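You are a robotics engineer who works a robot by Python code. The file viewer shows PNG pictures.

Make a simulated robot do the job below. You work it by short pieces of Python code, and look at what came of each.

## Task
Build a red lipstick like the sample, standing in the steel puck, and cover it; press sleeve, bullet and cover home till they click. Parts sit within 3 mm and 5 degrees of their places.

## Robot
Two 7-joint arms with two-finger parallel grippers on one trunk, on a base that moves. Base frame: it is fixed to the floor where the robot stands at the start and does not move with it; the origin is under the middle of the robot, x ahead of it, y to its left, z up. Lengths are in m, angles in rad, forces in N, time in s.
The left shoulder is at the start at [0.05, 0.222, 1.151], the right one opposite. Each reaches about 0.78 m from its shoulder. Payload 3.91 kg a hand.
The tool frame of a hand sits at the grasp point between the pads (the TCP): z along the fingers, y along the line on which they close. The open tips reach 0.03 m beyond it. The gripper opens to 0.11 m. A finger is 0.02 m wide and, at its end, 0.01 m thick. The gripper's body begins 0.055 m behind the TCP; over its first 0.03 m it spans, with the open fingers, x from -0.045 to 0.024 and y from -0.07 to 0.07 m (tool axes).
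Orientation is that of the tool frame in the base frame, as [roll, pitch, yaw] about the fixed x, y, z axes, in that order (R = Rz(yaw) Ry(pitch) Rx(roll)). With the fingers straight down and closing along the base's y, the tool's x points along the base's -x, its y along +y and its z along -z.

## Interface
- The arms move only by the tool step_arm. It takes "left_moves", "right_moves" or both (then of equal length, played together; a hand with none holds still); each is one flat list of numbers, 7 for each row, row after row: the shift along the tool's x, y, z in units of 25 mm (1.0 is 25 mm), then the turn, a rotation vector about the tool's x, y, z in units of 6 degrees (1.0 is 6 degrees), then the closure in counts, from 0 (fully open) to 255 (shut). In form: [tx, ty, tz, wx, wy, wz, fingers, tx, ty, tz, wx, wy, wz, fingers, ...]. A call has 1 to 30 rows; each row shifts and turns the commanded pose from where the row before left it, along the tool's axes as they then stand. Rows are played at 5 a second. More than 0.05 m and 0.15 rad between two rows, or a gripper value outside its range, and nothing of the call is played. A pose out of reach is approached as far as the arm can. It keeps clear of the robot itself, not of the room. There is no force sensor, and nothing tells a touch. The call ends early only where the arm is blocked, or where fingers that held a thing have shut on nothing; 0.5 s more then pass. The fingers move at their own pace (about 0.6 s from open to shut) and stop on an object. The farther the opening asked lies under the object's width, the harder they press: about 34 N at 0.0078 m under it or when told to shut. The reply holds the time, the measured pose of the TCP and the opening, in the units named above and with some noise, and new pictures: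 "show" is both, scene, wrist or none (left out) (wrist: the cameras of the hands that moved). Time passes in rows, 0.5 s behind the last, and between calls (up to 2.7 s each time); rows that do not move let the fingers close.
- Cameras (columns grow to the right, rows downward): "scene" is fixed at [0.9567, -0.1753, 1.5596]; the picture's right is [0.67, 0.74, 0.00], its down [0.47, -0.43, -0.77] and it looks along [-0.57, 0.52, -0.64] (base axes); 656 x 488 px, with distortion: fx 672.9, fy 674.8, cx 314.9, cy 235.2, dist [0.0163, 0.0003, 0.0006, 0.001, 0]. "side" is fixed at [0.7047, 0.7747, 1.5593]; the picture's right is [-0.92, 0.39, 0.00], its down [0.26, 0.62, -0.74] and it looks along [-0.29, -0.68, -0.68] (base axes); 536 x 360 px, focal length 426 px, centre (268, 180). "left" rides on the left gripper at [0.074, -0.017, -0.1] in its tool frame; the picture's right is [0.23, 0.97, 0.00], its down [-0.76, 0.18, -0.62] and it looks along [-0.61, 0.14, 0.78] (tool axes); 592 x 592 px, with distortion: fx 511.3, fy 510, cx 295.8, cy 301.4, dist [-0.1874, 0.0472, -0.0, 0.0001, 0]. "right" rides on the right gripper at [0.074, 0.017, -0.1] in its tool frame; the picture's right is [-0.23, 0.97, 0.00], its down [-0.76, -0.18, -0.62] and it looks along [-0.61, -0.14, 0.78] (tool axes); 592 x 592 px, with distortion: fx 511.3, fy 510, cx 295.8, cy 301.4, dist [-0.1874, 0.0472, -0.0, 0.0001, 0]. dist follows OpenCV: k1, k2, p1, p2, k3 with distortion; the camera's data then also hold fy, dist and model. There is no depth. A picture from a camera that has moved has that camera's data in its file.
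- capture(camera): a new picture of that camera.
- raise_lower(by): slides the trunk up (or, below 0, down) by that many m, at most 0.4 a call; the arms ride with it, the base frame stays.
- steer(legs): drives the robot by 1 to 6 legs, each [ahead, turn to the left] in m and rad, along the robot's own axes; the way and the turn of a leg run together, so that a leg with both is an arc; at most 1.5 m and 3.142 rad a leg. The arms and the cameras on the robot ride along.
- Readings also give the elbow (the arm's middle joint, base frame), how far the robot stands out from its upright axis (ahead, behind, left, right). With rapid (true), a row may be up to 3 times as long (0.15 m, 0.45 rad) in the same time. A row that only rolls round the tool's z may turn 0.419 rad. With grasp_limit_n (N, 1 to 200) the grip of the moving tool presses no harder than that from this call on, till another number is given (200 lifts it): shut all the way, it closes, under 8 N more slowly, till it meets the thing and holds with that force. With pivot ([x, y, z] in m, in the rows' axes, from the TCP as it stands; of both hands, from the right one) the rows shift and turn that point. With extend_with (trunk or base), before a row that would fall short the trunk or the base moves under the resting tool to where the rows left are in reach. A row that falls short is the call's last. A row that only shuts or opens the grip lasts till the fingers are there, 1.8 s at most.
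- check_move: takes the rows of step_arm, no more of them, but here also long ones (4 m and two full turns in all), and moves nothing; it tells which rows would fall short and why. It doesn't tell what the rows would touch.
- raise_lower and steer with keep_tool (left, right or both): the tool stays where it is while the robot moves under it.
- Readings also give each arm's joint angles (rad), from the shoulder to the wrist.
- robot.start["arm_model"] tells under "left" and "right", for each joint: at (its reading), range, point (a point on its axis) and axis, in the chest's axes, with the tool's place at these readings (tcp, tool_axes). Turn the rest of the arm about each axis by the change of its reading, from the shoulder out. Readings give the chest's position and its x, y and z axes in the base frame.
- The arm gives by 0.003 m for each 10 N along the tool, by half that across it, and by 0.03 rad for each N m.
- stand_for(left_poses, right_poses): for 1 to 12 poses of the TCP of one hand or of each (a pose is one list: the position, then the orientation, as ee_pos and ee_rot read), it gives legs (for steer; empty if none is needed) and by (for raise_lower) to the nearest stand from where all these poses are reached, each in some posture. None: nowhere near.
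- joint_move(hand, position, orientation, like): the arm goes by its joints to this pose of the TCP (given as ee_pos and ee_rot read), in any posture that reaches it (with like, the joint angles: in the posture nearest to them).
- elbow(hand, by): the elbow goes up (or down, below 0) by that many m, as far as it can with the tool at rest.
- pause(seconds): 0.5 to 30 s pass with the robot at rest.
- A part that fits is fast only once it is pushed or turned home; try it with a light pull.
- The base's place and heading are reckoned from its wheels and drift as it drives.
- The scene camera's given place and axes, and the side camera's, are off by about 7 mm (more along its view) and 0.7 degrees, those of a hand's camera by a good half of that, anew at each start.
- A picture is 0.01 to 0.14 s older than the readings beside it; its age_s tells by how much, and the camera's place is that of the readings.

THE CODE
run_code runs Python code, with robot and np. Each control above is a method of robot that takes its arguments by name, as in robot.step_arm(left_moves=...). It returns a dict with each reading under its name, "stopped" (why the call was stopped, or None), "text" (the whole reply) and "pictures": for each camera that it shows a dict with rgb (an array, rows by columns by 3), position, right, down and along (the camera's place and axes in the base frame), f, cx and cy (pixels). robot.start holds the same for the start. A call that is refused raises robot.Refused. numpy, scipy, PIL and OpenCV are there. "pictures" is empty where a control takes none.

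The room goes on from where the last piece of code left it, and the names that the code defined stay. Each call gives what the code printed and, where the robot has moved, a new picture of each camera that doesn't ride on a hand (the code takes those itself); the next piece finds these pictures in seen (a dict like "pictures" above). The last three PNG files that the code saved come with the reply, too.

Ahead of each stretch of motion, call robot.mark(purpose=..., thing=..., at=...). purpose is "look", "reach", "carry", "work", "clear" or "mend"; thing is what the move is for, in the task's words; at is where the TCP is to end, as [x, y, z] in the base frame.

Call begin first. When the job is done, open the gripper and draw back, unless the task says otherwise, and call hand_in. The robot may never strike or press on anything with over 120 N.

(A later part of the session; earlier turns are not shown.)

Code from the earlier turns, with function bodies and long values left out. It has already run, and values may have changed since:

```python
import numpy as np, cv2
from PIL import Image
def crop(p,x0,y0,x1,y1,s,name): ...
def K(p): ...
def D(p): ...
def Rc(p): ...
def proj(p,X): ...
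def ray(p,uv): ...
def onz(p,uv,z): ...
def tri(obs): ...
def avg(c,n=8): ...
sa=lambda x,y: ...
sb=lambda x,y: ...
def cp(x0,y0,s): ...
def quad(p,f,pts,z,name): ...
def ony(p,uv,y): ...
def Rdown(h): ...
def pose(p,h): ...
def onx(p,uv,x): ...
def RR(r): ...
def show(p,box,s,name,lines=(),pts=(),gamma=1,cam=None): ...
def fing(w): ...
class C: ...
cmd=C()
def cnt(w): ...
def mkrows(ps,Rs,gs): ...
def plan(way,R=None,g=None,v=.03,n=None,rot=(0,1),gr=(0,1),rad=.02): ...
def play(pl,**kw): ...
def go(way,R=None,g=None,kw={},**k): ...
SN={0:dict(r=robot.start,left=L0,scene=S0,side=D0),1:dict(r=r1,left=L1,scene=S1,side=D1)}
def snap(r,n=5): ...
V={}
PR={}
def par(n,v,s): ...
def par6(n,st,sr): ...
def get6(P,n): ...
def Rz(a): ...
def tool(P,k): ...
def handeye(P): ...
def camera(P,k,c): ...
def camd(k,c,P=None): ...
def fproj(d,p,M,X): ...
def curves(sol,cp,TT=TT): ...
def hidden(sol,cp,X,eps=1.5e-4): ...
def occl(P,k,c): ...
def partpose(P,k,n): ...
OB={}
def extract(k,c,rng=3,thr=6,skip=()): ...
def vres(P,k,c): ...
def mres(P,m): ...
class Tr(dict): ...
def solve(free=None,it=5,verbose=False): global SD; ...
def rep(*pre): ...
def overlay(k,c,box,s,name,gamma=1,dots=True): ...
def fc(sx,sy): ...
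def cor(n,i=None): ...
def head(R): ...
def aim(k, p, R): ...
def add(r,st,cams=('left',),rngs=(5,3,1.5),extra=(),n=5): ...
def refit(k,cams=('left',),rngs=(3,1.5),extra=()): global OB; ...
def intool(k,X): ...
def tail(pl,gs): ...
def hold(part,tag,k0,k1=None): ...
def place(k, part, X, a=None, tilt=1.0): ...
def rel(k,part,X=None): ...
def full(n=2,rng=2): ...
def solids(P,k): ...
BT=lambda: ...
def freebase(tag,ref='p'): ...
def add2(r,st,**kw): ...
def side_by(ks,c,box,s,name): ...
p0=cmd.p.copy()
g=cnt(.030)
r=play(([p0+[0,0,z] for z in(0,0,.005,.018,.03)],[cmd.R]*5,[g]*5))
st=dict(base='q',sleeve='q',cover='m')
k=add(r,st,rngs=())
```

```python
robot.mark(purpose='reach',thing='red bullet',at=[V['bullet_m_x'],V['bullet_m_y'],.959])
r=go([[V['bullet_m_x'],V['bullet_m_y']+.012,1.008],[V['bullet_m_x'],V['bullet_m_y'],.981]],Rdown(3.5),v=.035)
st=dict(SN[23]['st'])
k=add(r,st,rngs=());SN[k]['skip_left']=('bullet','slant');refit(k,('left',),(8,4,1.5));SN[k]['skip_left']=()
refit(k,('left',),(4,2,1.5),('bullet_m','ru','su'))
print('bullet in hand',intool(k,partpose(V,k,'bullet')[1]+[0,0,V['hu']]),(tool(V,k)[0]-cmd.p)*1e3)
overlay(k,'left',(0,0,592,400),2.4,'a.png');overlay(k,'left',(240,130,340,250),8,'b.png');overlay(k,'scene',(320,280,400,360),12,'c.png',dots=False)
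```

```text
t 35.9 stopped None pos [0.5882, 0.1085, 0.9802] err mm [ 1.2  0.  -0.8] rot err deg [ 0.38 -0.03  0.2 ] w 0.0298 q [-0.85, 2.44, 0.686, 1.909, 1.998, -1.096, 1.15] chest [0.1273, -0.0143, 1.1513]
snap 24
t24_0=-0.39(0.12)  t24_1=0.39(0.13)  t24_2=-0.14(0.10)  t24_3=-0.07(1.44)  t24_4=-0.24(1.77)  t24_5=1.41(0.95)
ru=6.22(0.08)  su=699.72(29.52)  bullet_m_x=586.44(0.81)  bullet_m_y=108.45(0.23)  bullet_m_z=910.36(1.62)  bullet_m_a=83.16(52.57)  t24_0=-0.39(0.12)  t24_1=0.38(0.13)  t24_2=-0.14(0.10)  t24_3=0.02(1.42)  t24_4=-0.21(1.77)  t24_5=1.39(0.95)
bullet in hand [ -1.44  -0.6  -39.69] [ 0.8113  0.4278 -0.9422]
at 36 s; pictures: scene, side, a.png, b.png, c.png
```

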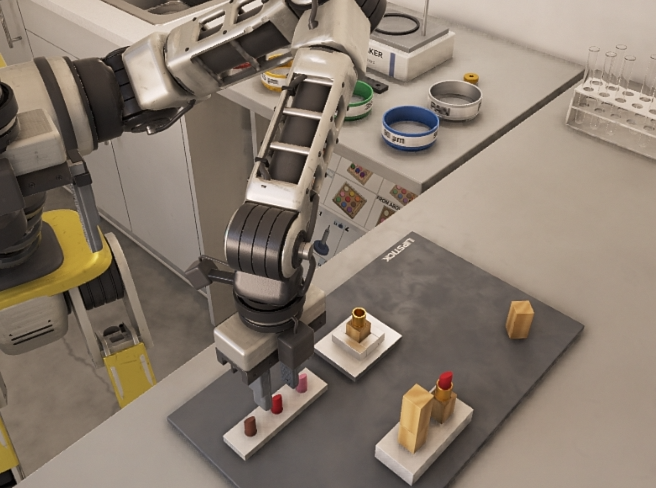

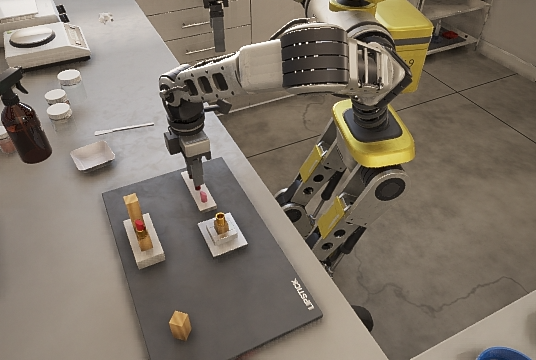

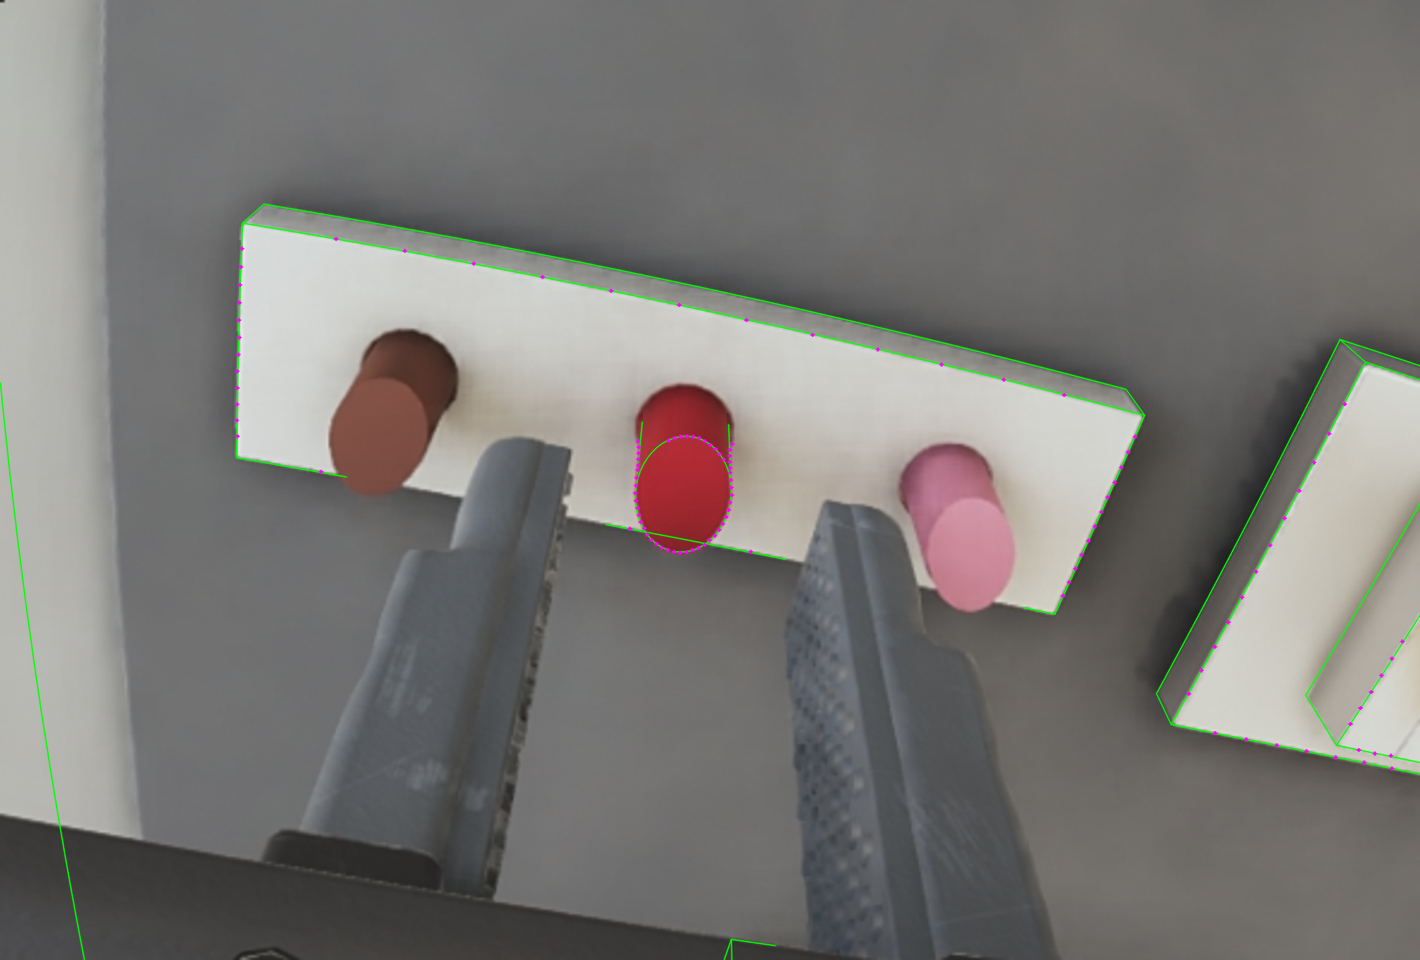

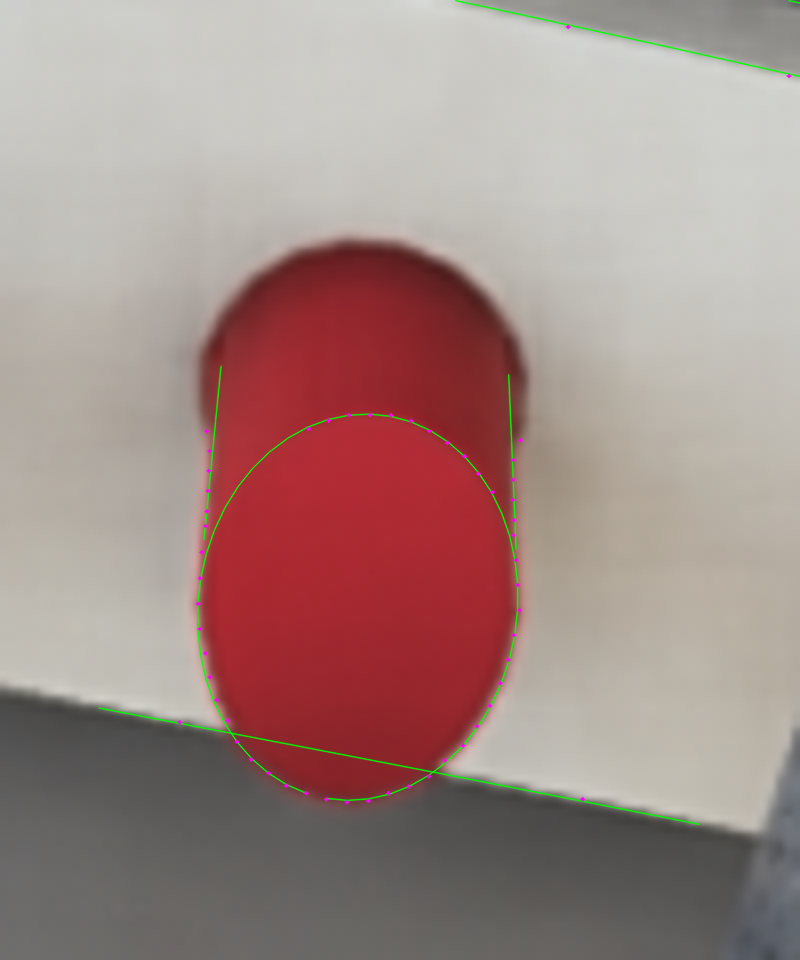

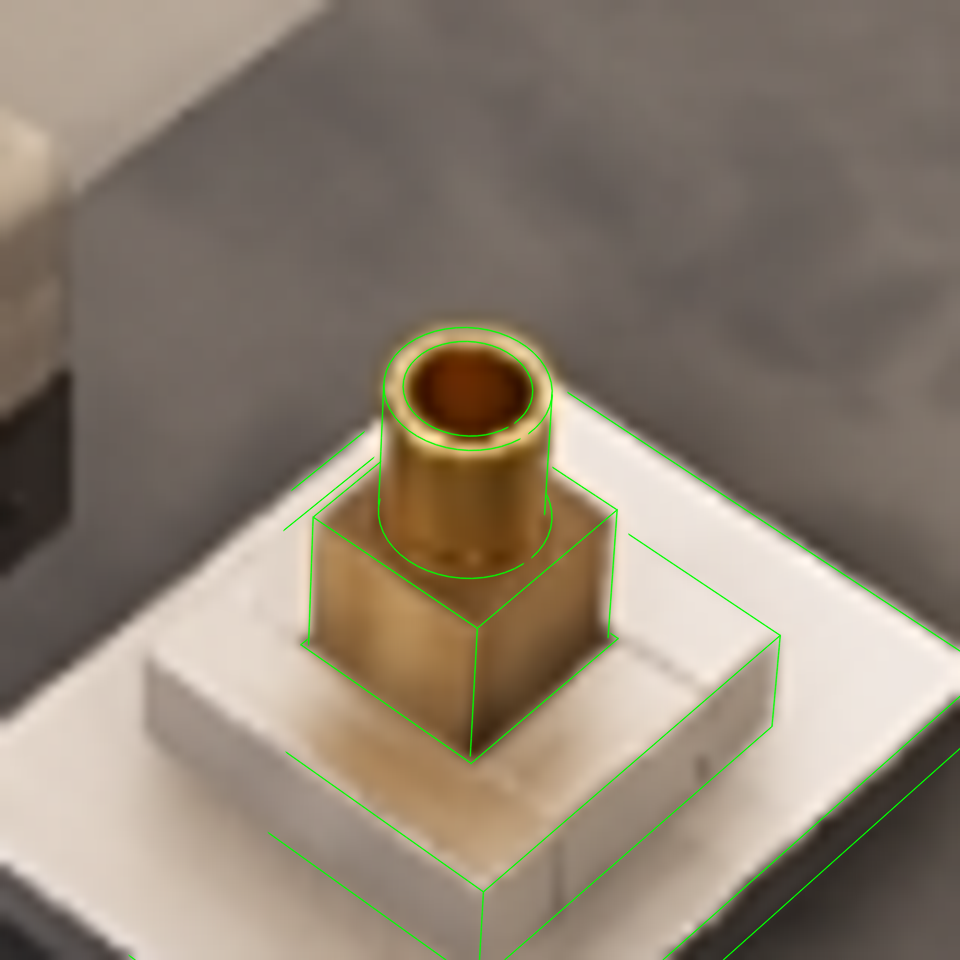

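```python
for v in list(OB):
    if v[0] in (8,9,10,11,16,17,18,19,20,21,22): del OB[v]
for k_ in (1,13): SN[k_]['st']=dict(SN[k_]['st'],bullet='m')
extract(24,'scene',1.5);extract(24,'side',1.)
full(2,1.5);rep('he','pk','z','tr','bullet_m','ru','su','base_q','sleeve_q','h','r','cover')
print('bullet in hand',intool(24,partpose(V,24,'bullet')[1]+[0,0,V['hu']]))
p,R=aim(24,[V['bullet_m_x'],V['bullet_m_y'],V['bullet_m_z']+V['hu']-.0115+.03],Rdown(np.degrees(V['pka'])))
print(p-cmd.p)
assert np.linalg.norm((p-cmd.p)[:2])<.003
r=play(tail(plan([p],R,g=cnt(.024),n=4),[255]),grasp_limit_n=12)
k=add(r,st,rngs=());SN[k]['skip_left']=('bullet','slant');refit(k,('left',),(6,3,1.5));SN[k]['skip_left']=('tray.t3',)
hold('bullet','h',24,k);SN[k]['st']['bullet']='h';rep('bullet_h')
PR['bullet_h_z']=(V['bullet_h_z'],.0003);PR['bullet_h_rx']=(0,.007);PR['bullet_h_ry']=(0,.01)
refit(k,('left',),(4,2,1.5),('bullet_h',));print(partpose(V,k,'bullet'),(tool(V,k)[0]-cmd.p)*1e3)
overlay(k,'left',(200,100,400,300),5,'a.png')
```

```text
he0=0.69(0.22)  he1=4.01(0.17)  he2=-3.16(0.29)  he3=2.70(0.77)  he4=5.58(0.90)  he5=7.66(1.22)  pkx=578.32(0.22)  pky=247.73(0.19)  pka=62.87(1.42)  trx=587.01(0.30)  try=108.19(0.30)  tra=63.30(1.68)  zm=909.72(0.15)  zp=918.62(0.16)  zr=932.67(0.16)  rg=23.39(0.04)  ho=11.59(0.03)  trhx=17.98(0.04)  trhy=64.91(0.10)  zt=919.16(0.18)  zs=930.55(0.17)  hw=10.91(0.02)  hsm=78.81(0.26)  hb=31.44(0.11)  rb=8.78(0.02)  hc=45.22(0.10)  rs=8.47(0.02)  hs=44.71(0.09)  cover_m_x=699.68(0.28)  cover_m_y=412.68(0.28)  cover_m_a=-685.28(2.41)  ri=6.55(0.02)  ru=6.19(0.04)  hu=28.35(2.58)  su=744.37(25.59)  base_q_x=578.08(0.23)  base_q_y=247.75(0.20)  base_q_z=920.24(0.19)  base_q_a=74.85(5.85)  sleeve_q_x=577.57(0.23)  sleeve_q_y=247.78(0.20)  sleeve_q_z=924.54(0.21)  bullet_m_x=586.85(0.31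)  bullet_m_y=108.27(0.30)  bullet_m_z=911.41(2.57)  bullet_m_a=68.07(44.65)
bullet in hand [ -1.18  -0.5  -40.28]
[-0.0011 -0.0004 -0.0218]
t 38.2 stopped None pos [0.5857, 0.1095, 0.9577] err mm [-0.2  1.4 -1.5] rot err deg [ 0.02  0.07 -0.15] w 0.0114 q [-0.894, 2.44, 0.665, 1.918, 1.96, -1.037, 1.155] chest [0.1273, -0.0144, 1.1513]
snap 25
t25_0=0.95(0.09)  t25_1=-0.45(0.11)  t25_2=-0.12(0.09)  t25_3=-2.17(1.46)  t25_4=-0.80(1.77)  t25_5=1.40(1.08)
bullet_h_x=0.21(0.00)  bullet_h_y=-0.48(0.00)  bullet_h_z=-46.18(0.00)  bullet_h_a=11.08(0.00)  bullet_h_rx=0.00(0.00)  bullet_h_ry=0.00(0.00)
t25_0=0.95(0.09)  t25_1=-0.47(0.11)  t25_2=-0.13(0.09)  t25_3=-1.95(1.48)  t25_4=-0.64(1.81)  t25_5=1.32(1.09)  bullet_h_x=0.29(0.32)  bullet_h_y=0.06(0.22)  bullet_h_z=-46.09(0.28)  bullet_h_a=17.52(36.55)  bullet_h_rx=-0.25(6.94)  bullet_h_ry=0.82(9.86)
(array([[ 0.9972, -0.0744,  0.0019],
       [ 0.0744,  0.9972,  0.0069],
       [-0.0024, -0.0068,  1.    ]]), array([0.5869, 0.1088, 0.9115])) [ 0.7682  0.9547 -1.6498]
at 38 s; pictures: scene, side, a.png
```

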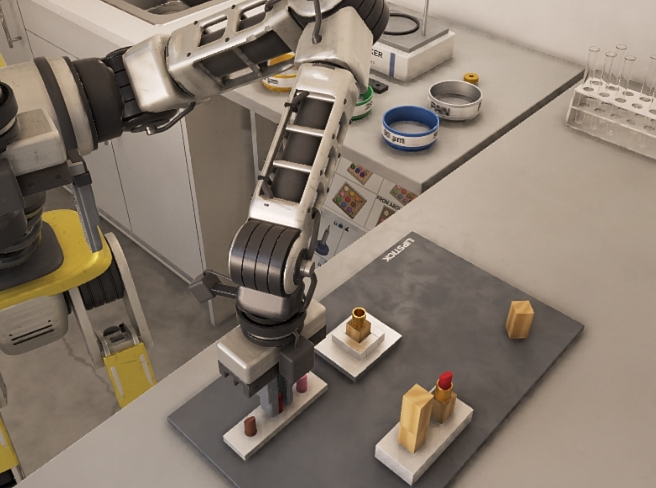

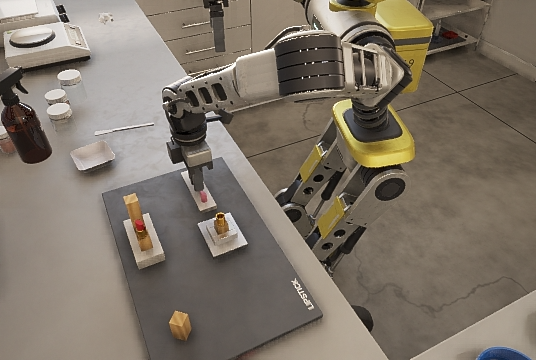

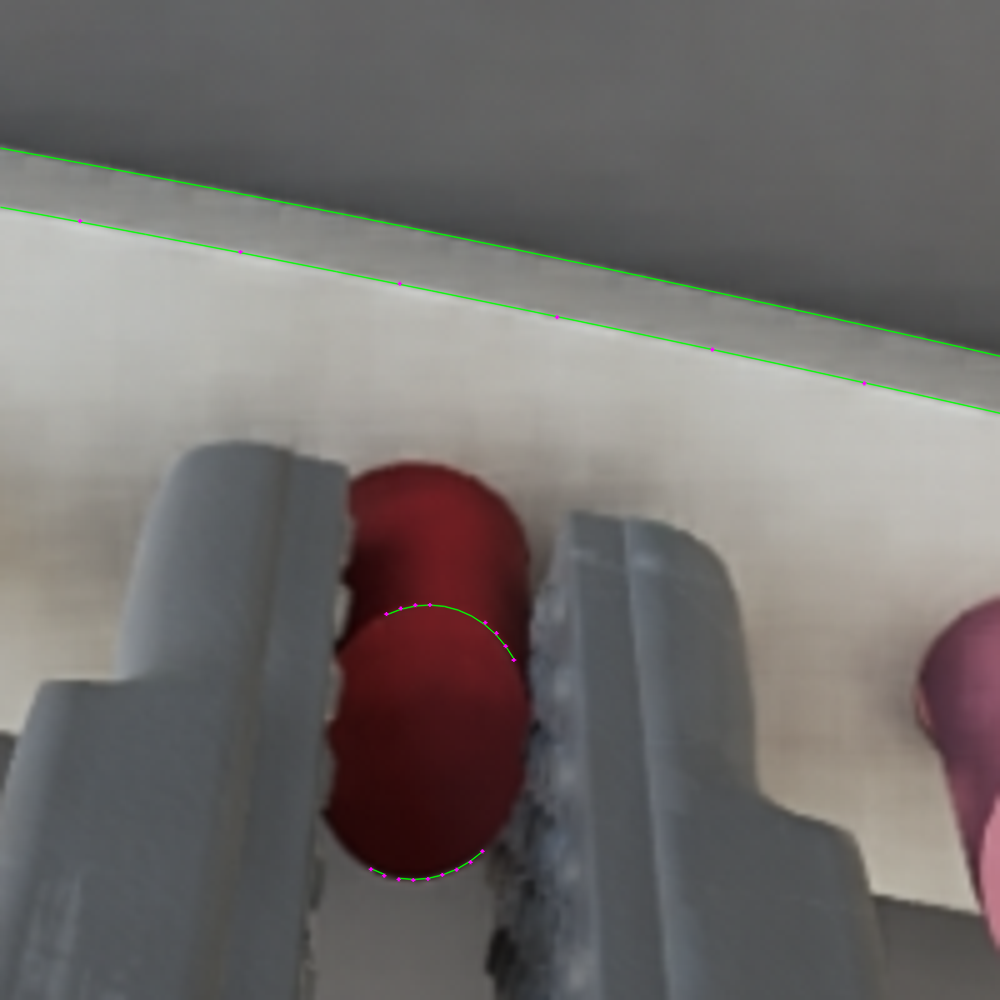

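```python
ST=lambda:np.array([V['sleeve_q_x'],V['sleeve_q_y'],V['sleeve_q_z']+V['hs']])
p=ST()+[-.0003,-.0003,.047+.007];R=Rdown(np.degrees(V['pka'])-.2)
robot.mark(purpose='carry',thing='red bullet',at=list(p))
r=go([[cmd.p[0],cmd.p[1],1.025],[p[0],p[1],1.048],p],R,v=.027,rad=.035,rot=(.2,.8))
st=dict(SN[25]['st'])
k=add(r,st,rngs=());SN[k]['skip_left']=('bullet','slant','base','bore','sleeve','cup');refit(k,('left',),(6,3,1.5));SN[k]['skip_left']=('bore',)
rel(k,'bullet',ST())
overlay(k,'left',(200,80,400,290),5,'a.png');overlay(k,'scene',(320,270,400,350),12,'b.png',dots=False);overlay(k,'side',(195,190,255,250),14,'c.png',dots=False)
```

```text
t 41.0 stopped None pos [0.5766, 0.2463, 1.0243] err mm [-0.7 -1.2  1.1] rot err deg [ 0.32 -0.04 -0.22] w 0.0112 q [-0.497, 2.0, 0.49, 1.958, 1.901, -1.393, 0.845] chest [0.1273, -0.0144, 1.1513]
snap 26
t26_0=0.13(0.11)  t26_1=-0.15(0.10)  t26_2=0.29(0.13)  t26_3=-2.94(0.80)  t26_4=-1.41(1.11)  t26_5=0.36(0.38)
bullet foot rel mm [-0.46 -1.44  9.26] lean deg [-0.07 -0.14] yaw 0.61 | tool-cmd [-0.54 -1.34  1.35]
at 41 s; pictures: scene, side, a.png, b.png, c.png
```

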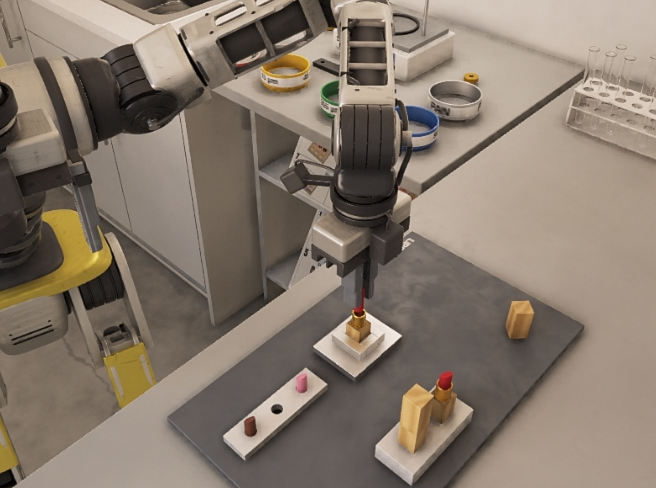

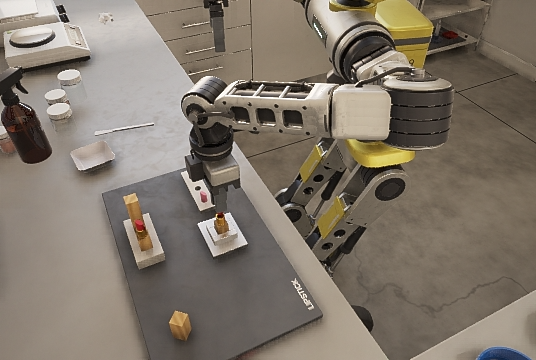

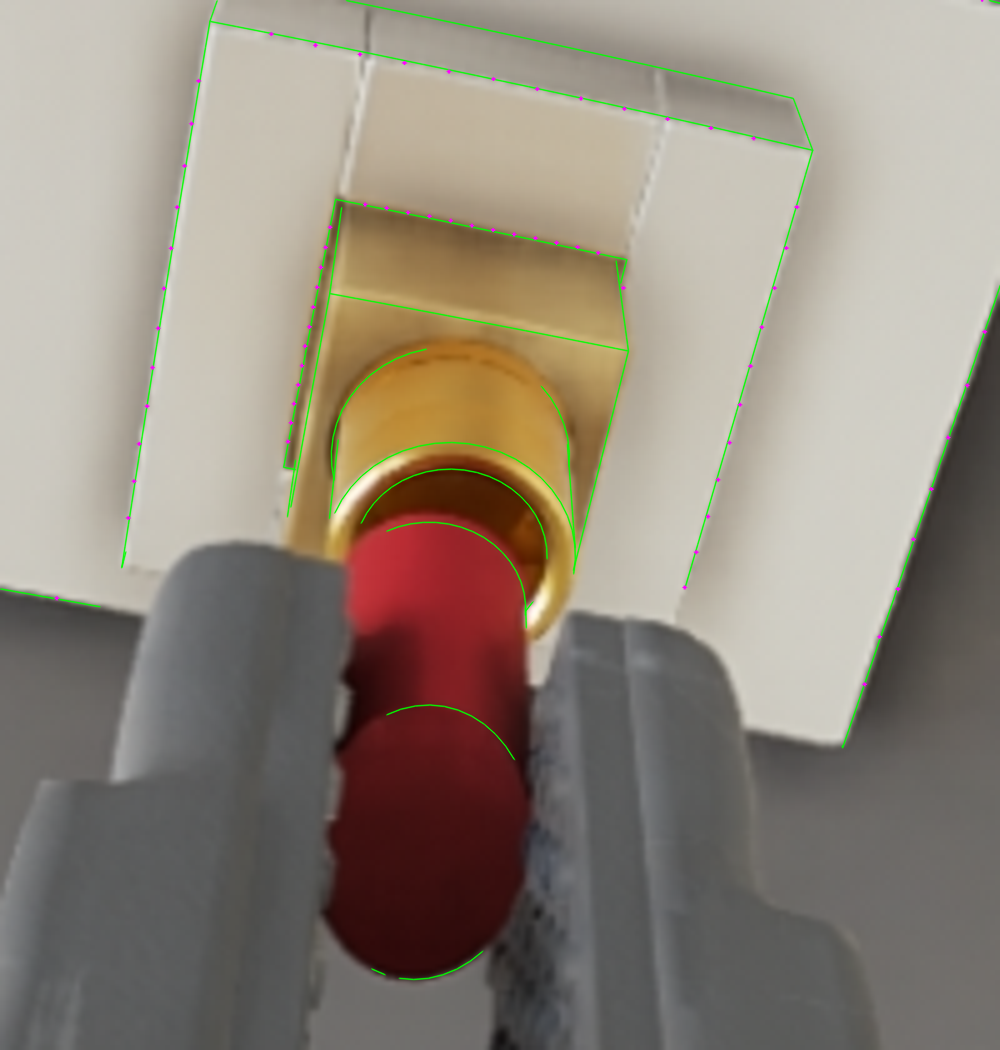

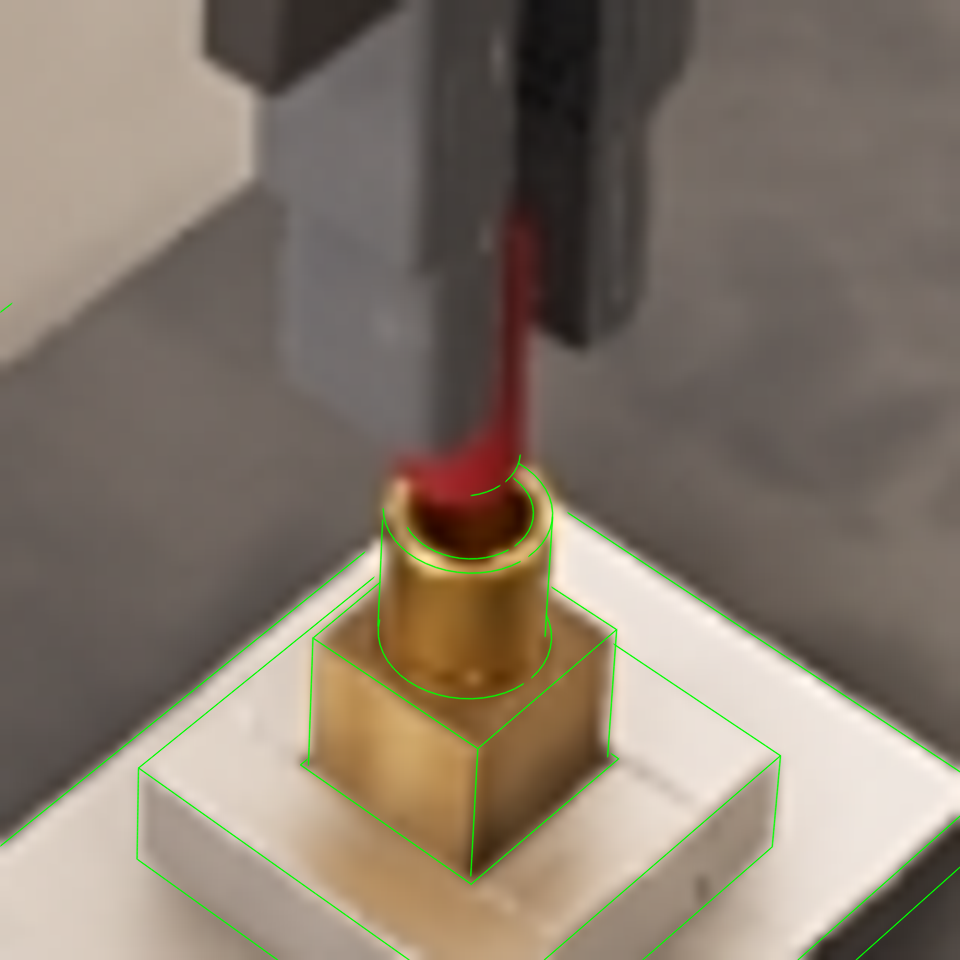

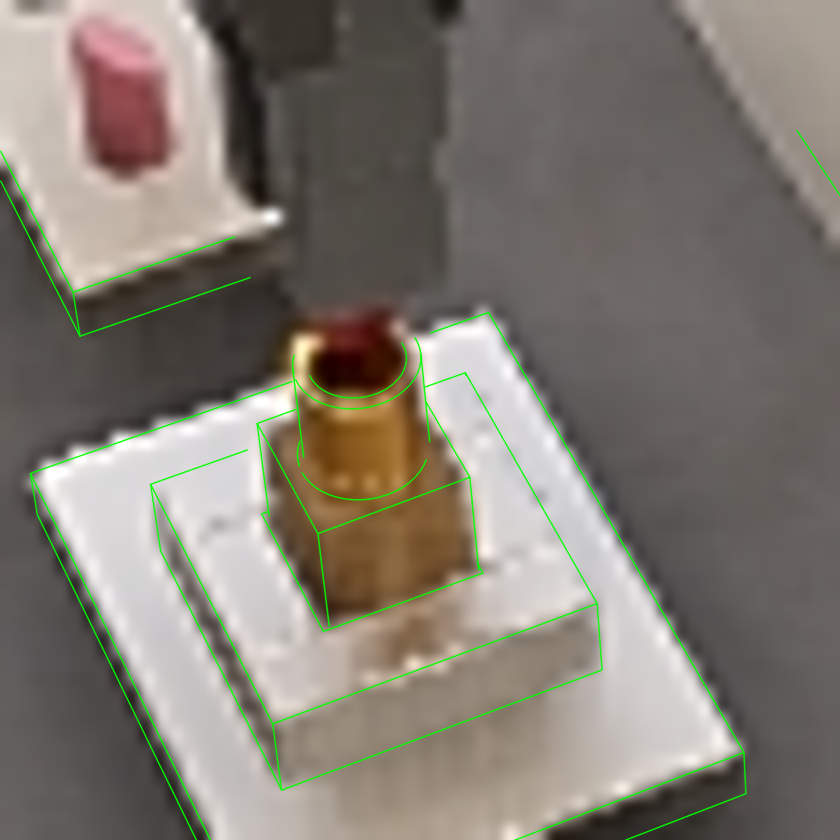

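```python
d=V['bullet_m_z']-V['zm'];par('hu',V['hu']+d,.0003);par('bullet_m_z',V['zm'],.0002);par('bullet_h_z',V['bullet_h_z']-d,.0002)
SN[26]['skip_left']=('base','bore','sleeve.t')
refit(26,('left',),(2,1.5,1.5),('bullet_h',));rel(26,'bullet',ST())
overlay(26,'left',(200,80,400,290),5,'c.png')
e=partpose(V,26,'bullet')[1]-ST()
r=go([cmd.p+[-e[0]*.5,-e[1]*.55,-(e[2]-.0028)]],n=3)
def add3(r,st,skip):
    k=add(r,st,rngs=());SN[k]['skip_left']=skip;refit(k,('left',),(6,3,1.5));return k
SK=('bullet','slant','base','bore','sleeve','cup','hole.t2','hole.t0')
k=add3(r,st,SK);rel(k,'bullet',ST())
overlay(k,'left',(200,80,400,290),5,'a.png');overlay(k,'scene',(320,270,400,350),12,'b.png',dots=False)
```

```text
bullet_h_x=0.43(0.11)  bullet_h_y=0.08(0.09)  bullet_h_z=-47.74(0.19)  bullet_h_a=10.63(37.67)  bullet_h_rx=1.07(3.89)  bullet_h_ry=-3.88(3.45)  t26_0=0.22(0.09)  t26_1=-0.19(0.08)  t26_2=0.39(0.12)  t26_3=-2.68(0.69)  t26_4=-0.45(1.00)  t26_5=0.36(0.36)
bullet foot rel mm [-0.26 -1.42  7.7 ] lean deg [-0.28 -0.24] yaw 0.21 | tool-cmd [-0.45 -1.37  1.44]
t 41.7 stopped None pos [0.5768, 0.248, 1.0188] err mm [-0.6 -0.3  0.5] rot err deg [ 0.32 -0.04 -0.22] w 0.0112 q [-0.504, 1.993, 0.483, 1.962, 1.888, -1.382, 0.843] chest [0.1273, -0.0144, 1.1513]
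snap 27
t27_0=-0.12(0.10)  t27_1=-0.15(0.10)  t27_2=0.15(0.13)  t27_3=-1.97(0.82)  t27_4=-1.16(1.08)  t27_5=0.16(0.40)
bullet foot rel mm [-0.37  0.35  1.96] lean deg [-0.32 -0.28] yaw 0.2 | tool-cmd [-0.72 -0.41  0.6 ]
at 42 s; pictures: scene, side, c.png, a.png, b.png
```

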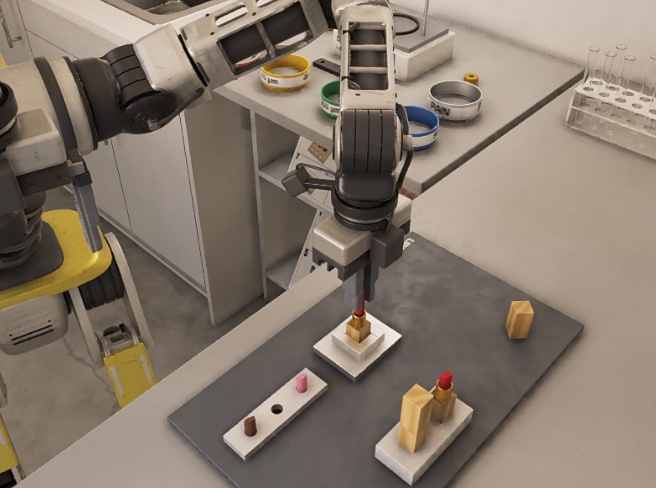

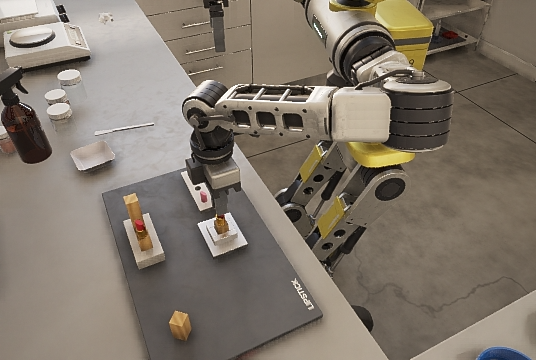

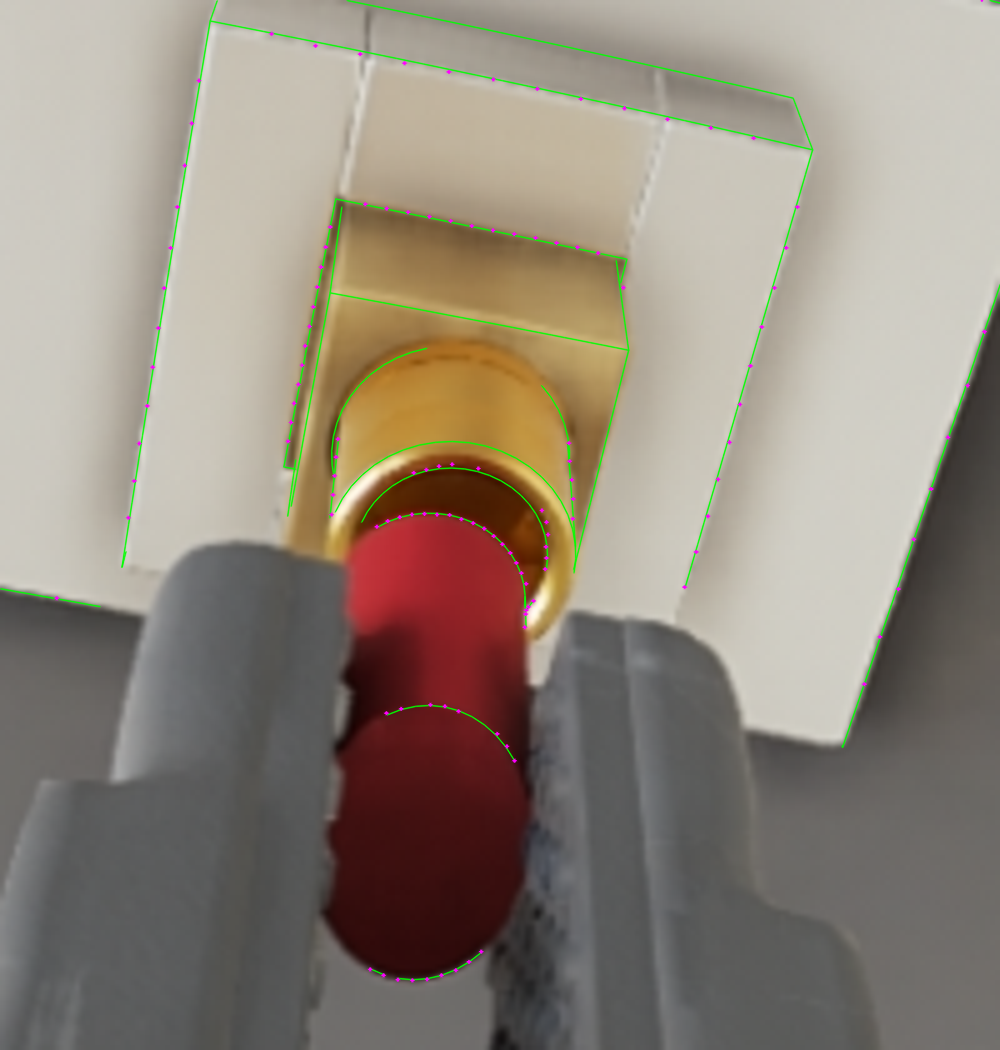

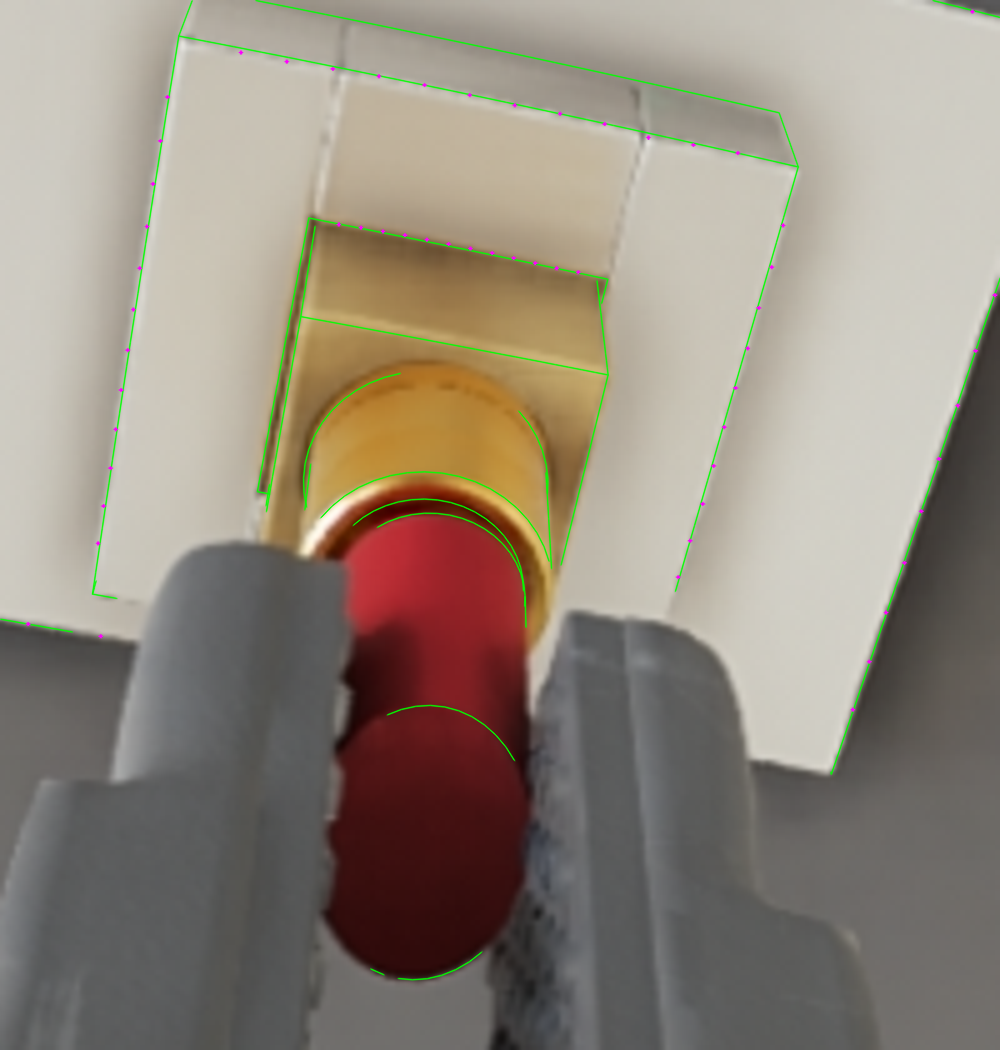

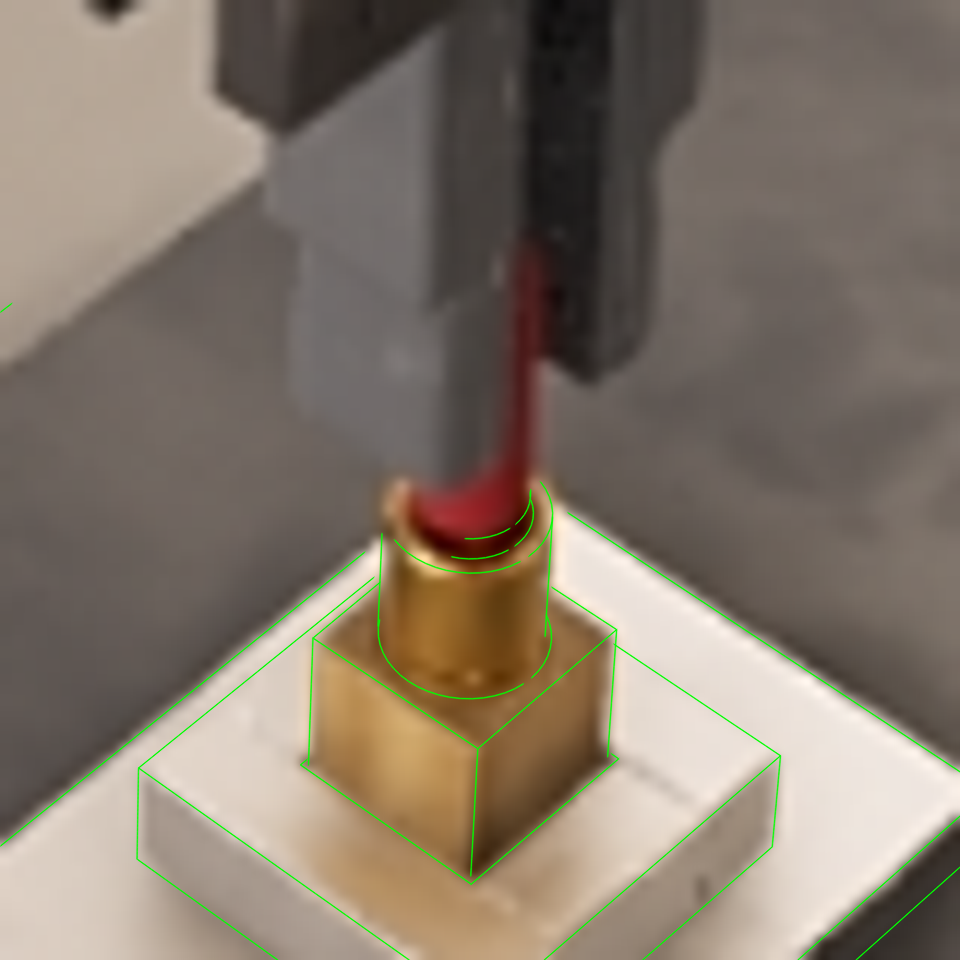

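```python
robot.mark(purpose='work',thing='red bullet',at=list(ST()+[0,0,.0477-.014]))
r=go([cmd.p+[.0001,-.0004,-.001],cmd.p+[.0001,-.0004,-.005]],n=4)
k=add3(r,st,SK);rel(k,'bullet',ST())
overlay(k,'left',(200,80,400,290),5,'a.png');overlay(k,'scene',(320,270,400,350),12,'b.png',dots=False)
```

```text
t 42.8 stopped None pos [0.5766, 0.248, 1.0126] err mm [-0.9  0.1 -0.7] rot err deg [ 0.32 -0.04 -0.22] w 0.0112 q [-0.515, 1.991, 0.478, 1.963, 1.88, -1.368, 0.843] chest [0.1273, -0.0144, 1.1512]
snap 28
t28_0=0.59(0.09)  t28_1=0.22(0.09)  t28_2=0.94(0.12)  t28_3=-2.38(0.82)  t28_4=-1.72(1.07)  t28_5=-0.27(0.43)
bullet foot rel mm [ 0.16  0.7  -3.45] lean deg [-0.36 -0.26] yaw 0.18 | tool-cmd [-0.32  0.35  0.2 ]
at 43 s; pictures: scene, side, a.png, b.png
```

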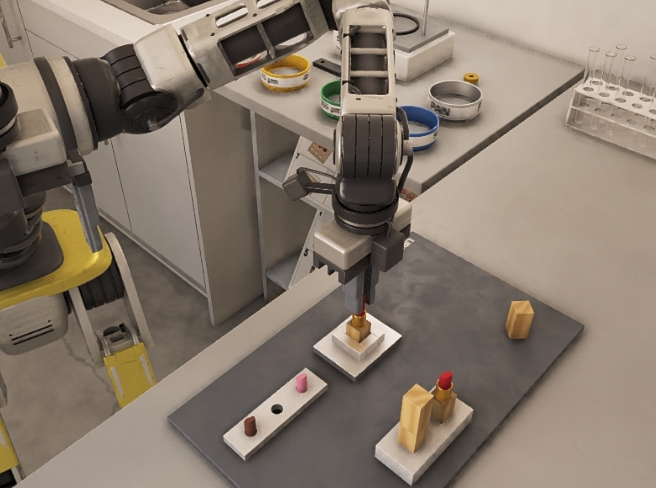

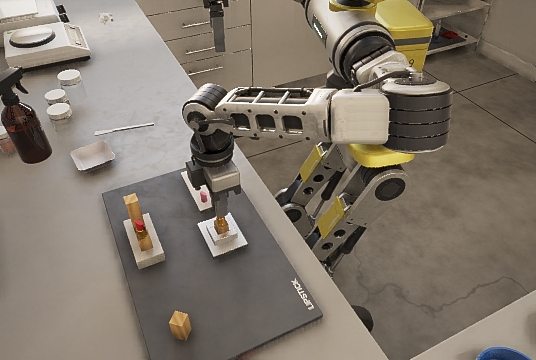

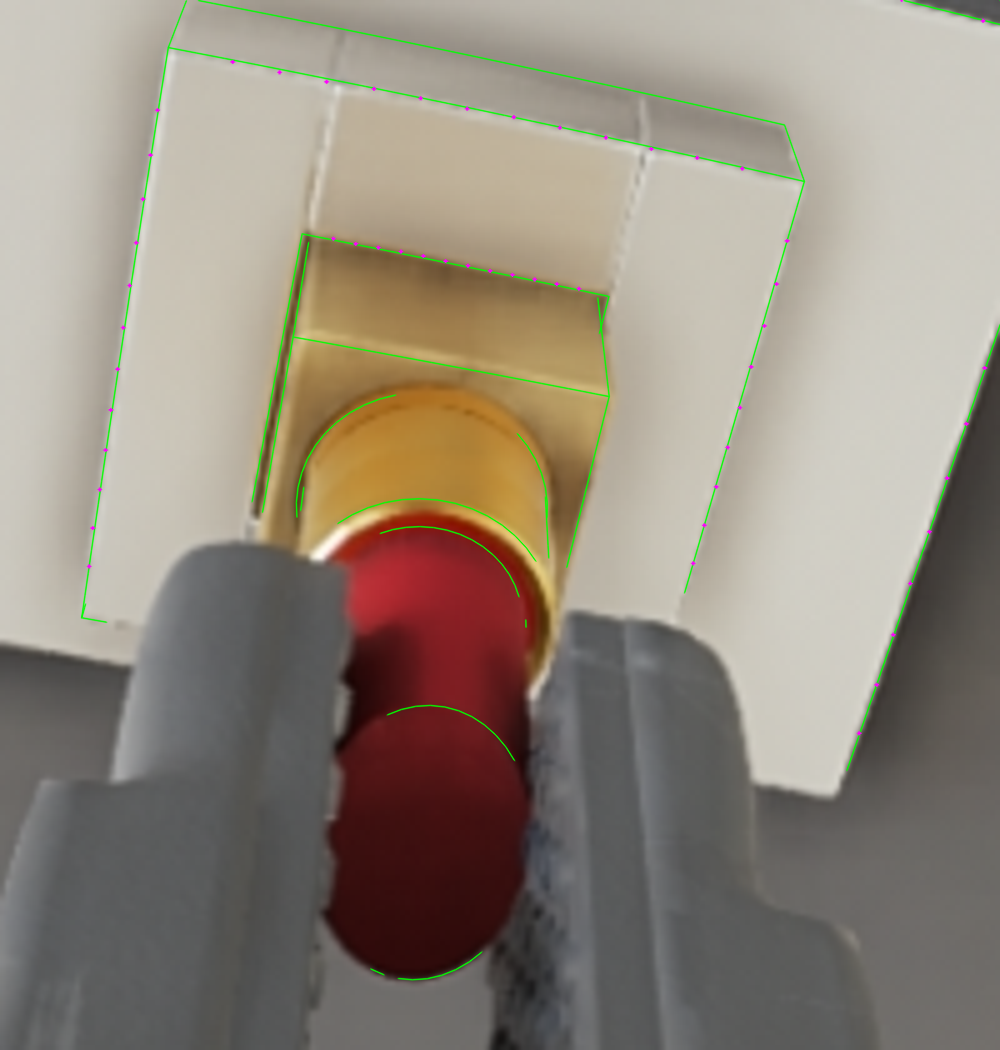

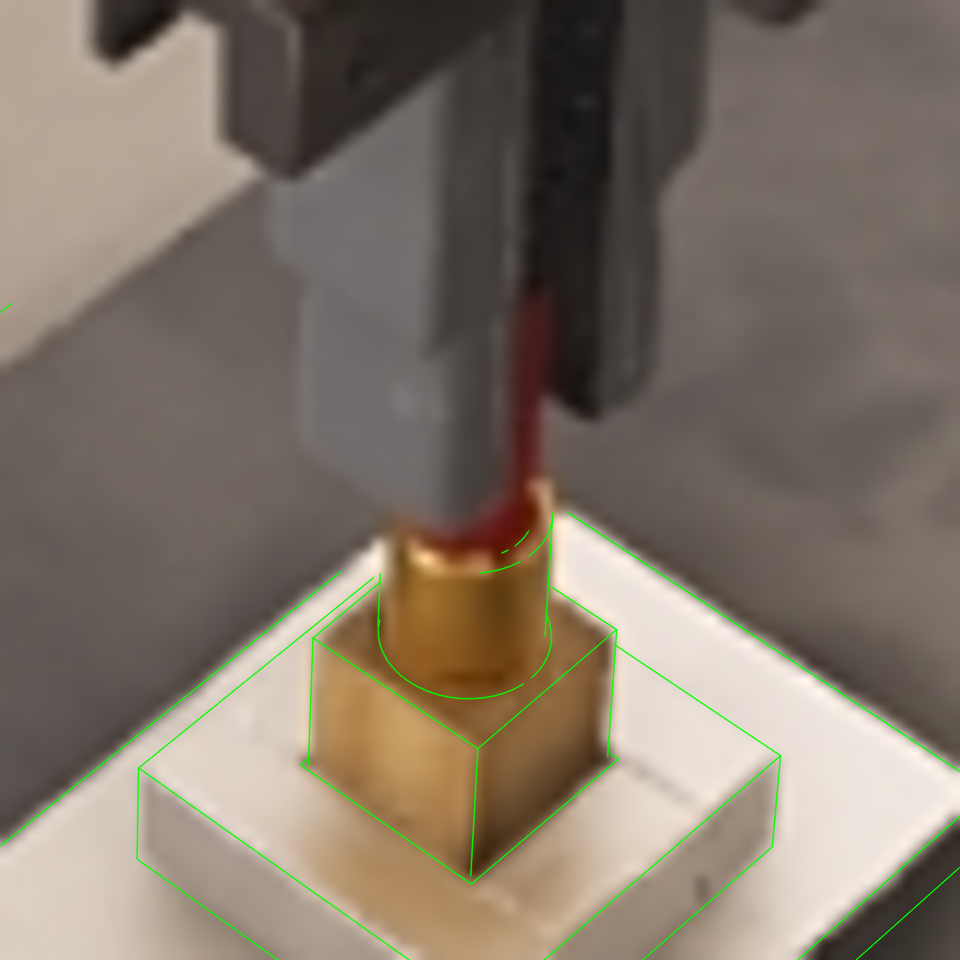

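```python
r=go([cmd.p+[.0002,-.0004,-.0148]],n=7)
k=add3(r,st,SK);rel(k,'bullet',ST())
overlay(k,'left',(200,80,400,290),5,'a.png');overlay(k,'scene',(320,270,400,350),12,'b.png',dots=False)
```

```text
t 44.3 stopped None pos [0.5773, 0.249, 1.0016] err mm [-0.4  1.5  3.1] rot err deg [ 0.33 -0.15 -0.22] w 0.0112 q [-0.555, 1.984, 0.485, 1.965, 1.855, -1.344, 0.85] chest [0.1269, -0.0138, 1.1502]
snap 29
t29_0=0.37(0.10)  t29_1=-1.38(0.10)  t29_2=-0.44(0.12)  t29_3=-3.10(1.00)  t29_4=-0.84(1.32)  t29_5=-0.38(0.50)
bullet foot rel mm [  0.7    0.07 -15.83] lean deg [-0.42 -0.23] yaw 0.17 | tool-cmd [-0.03  0.15  2.61]
at 44 s; pictures: scene, side, a.png, b.png
```

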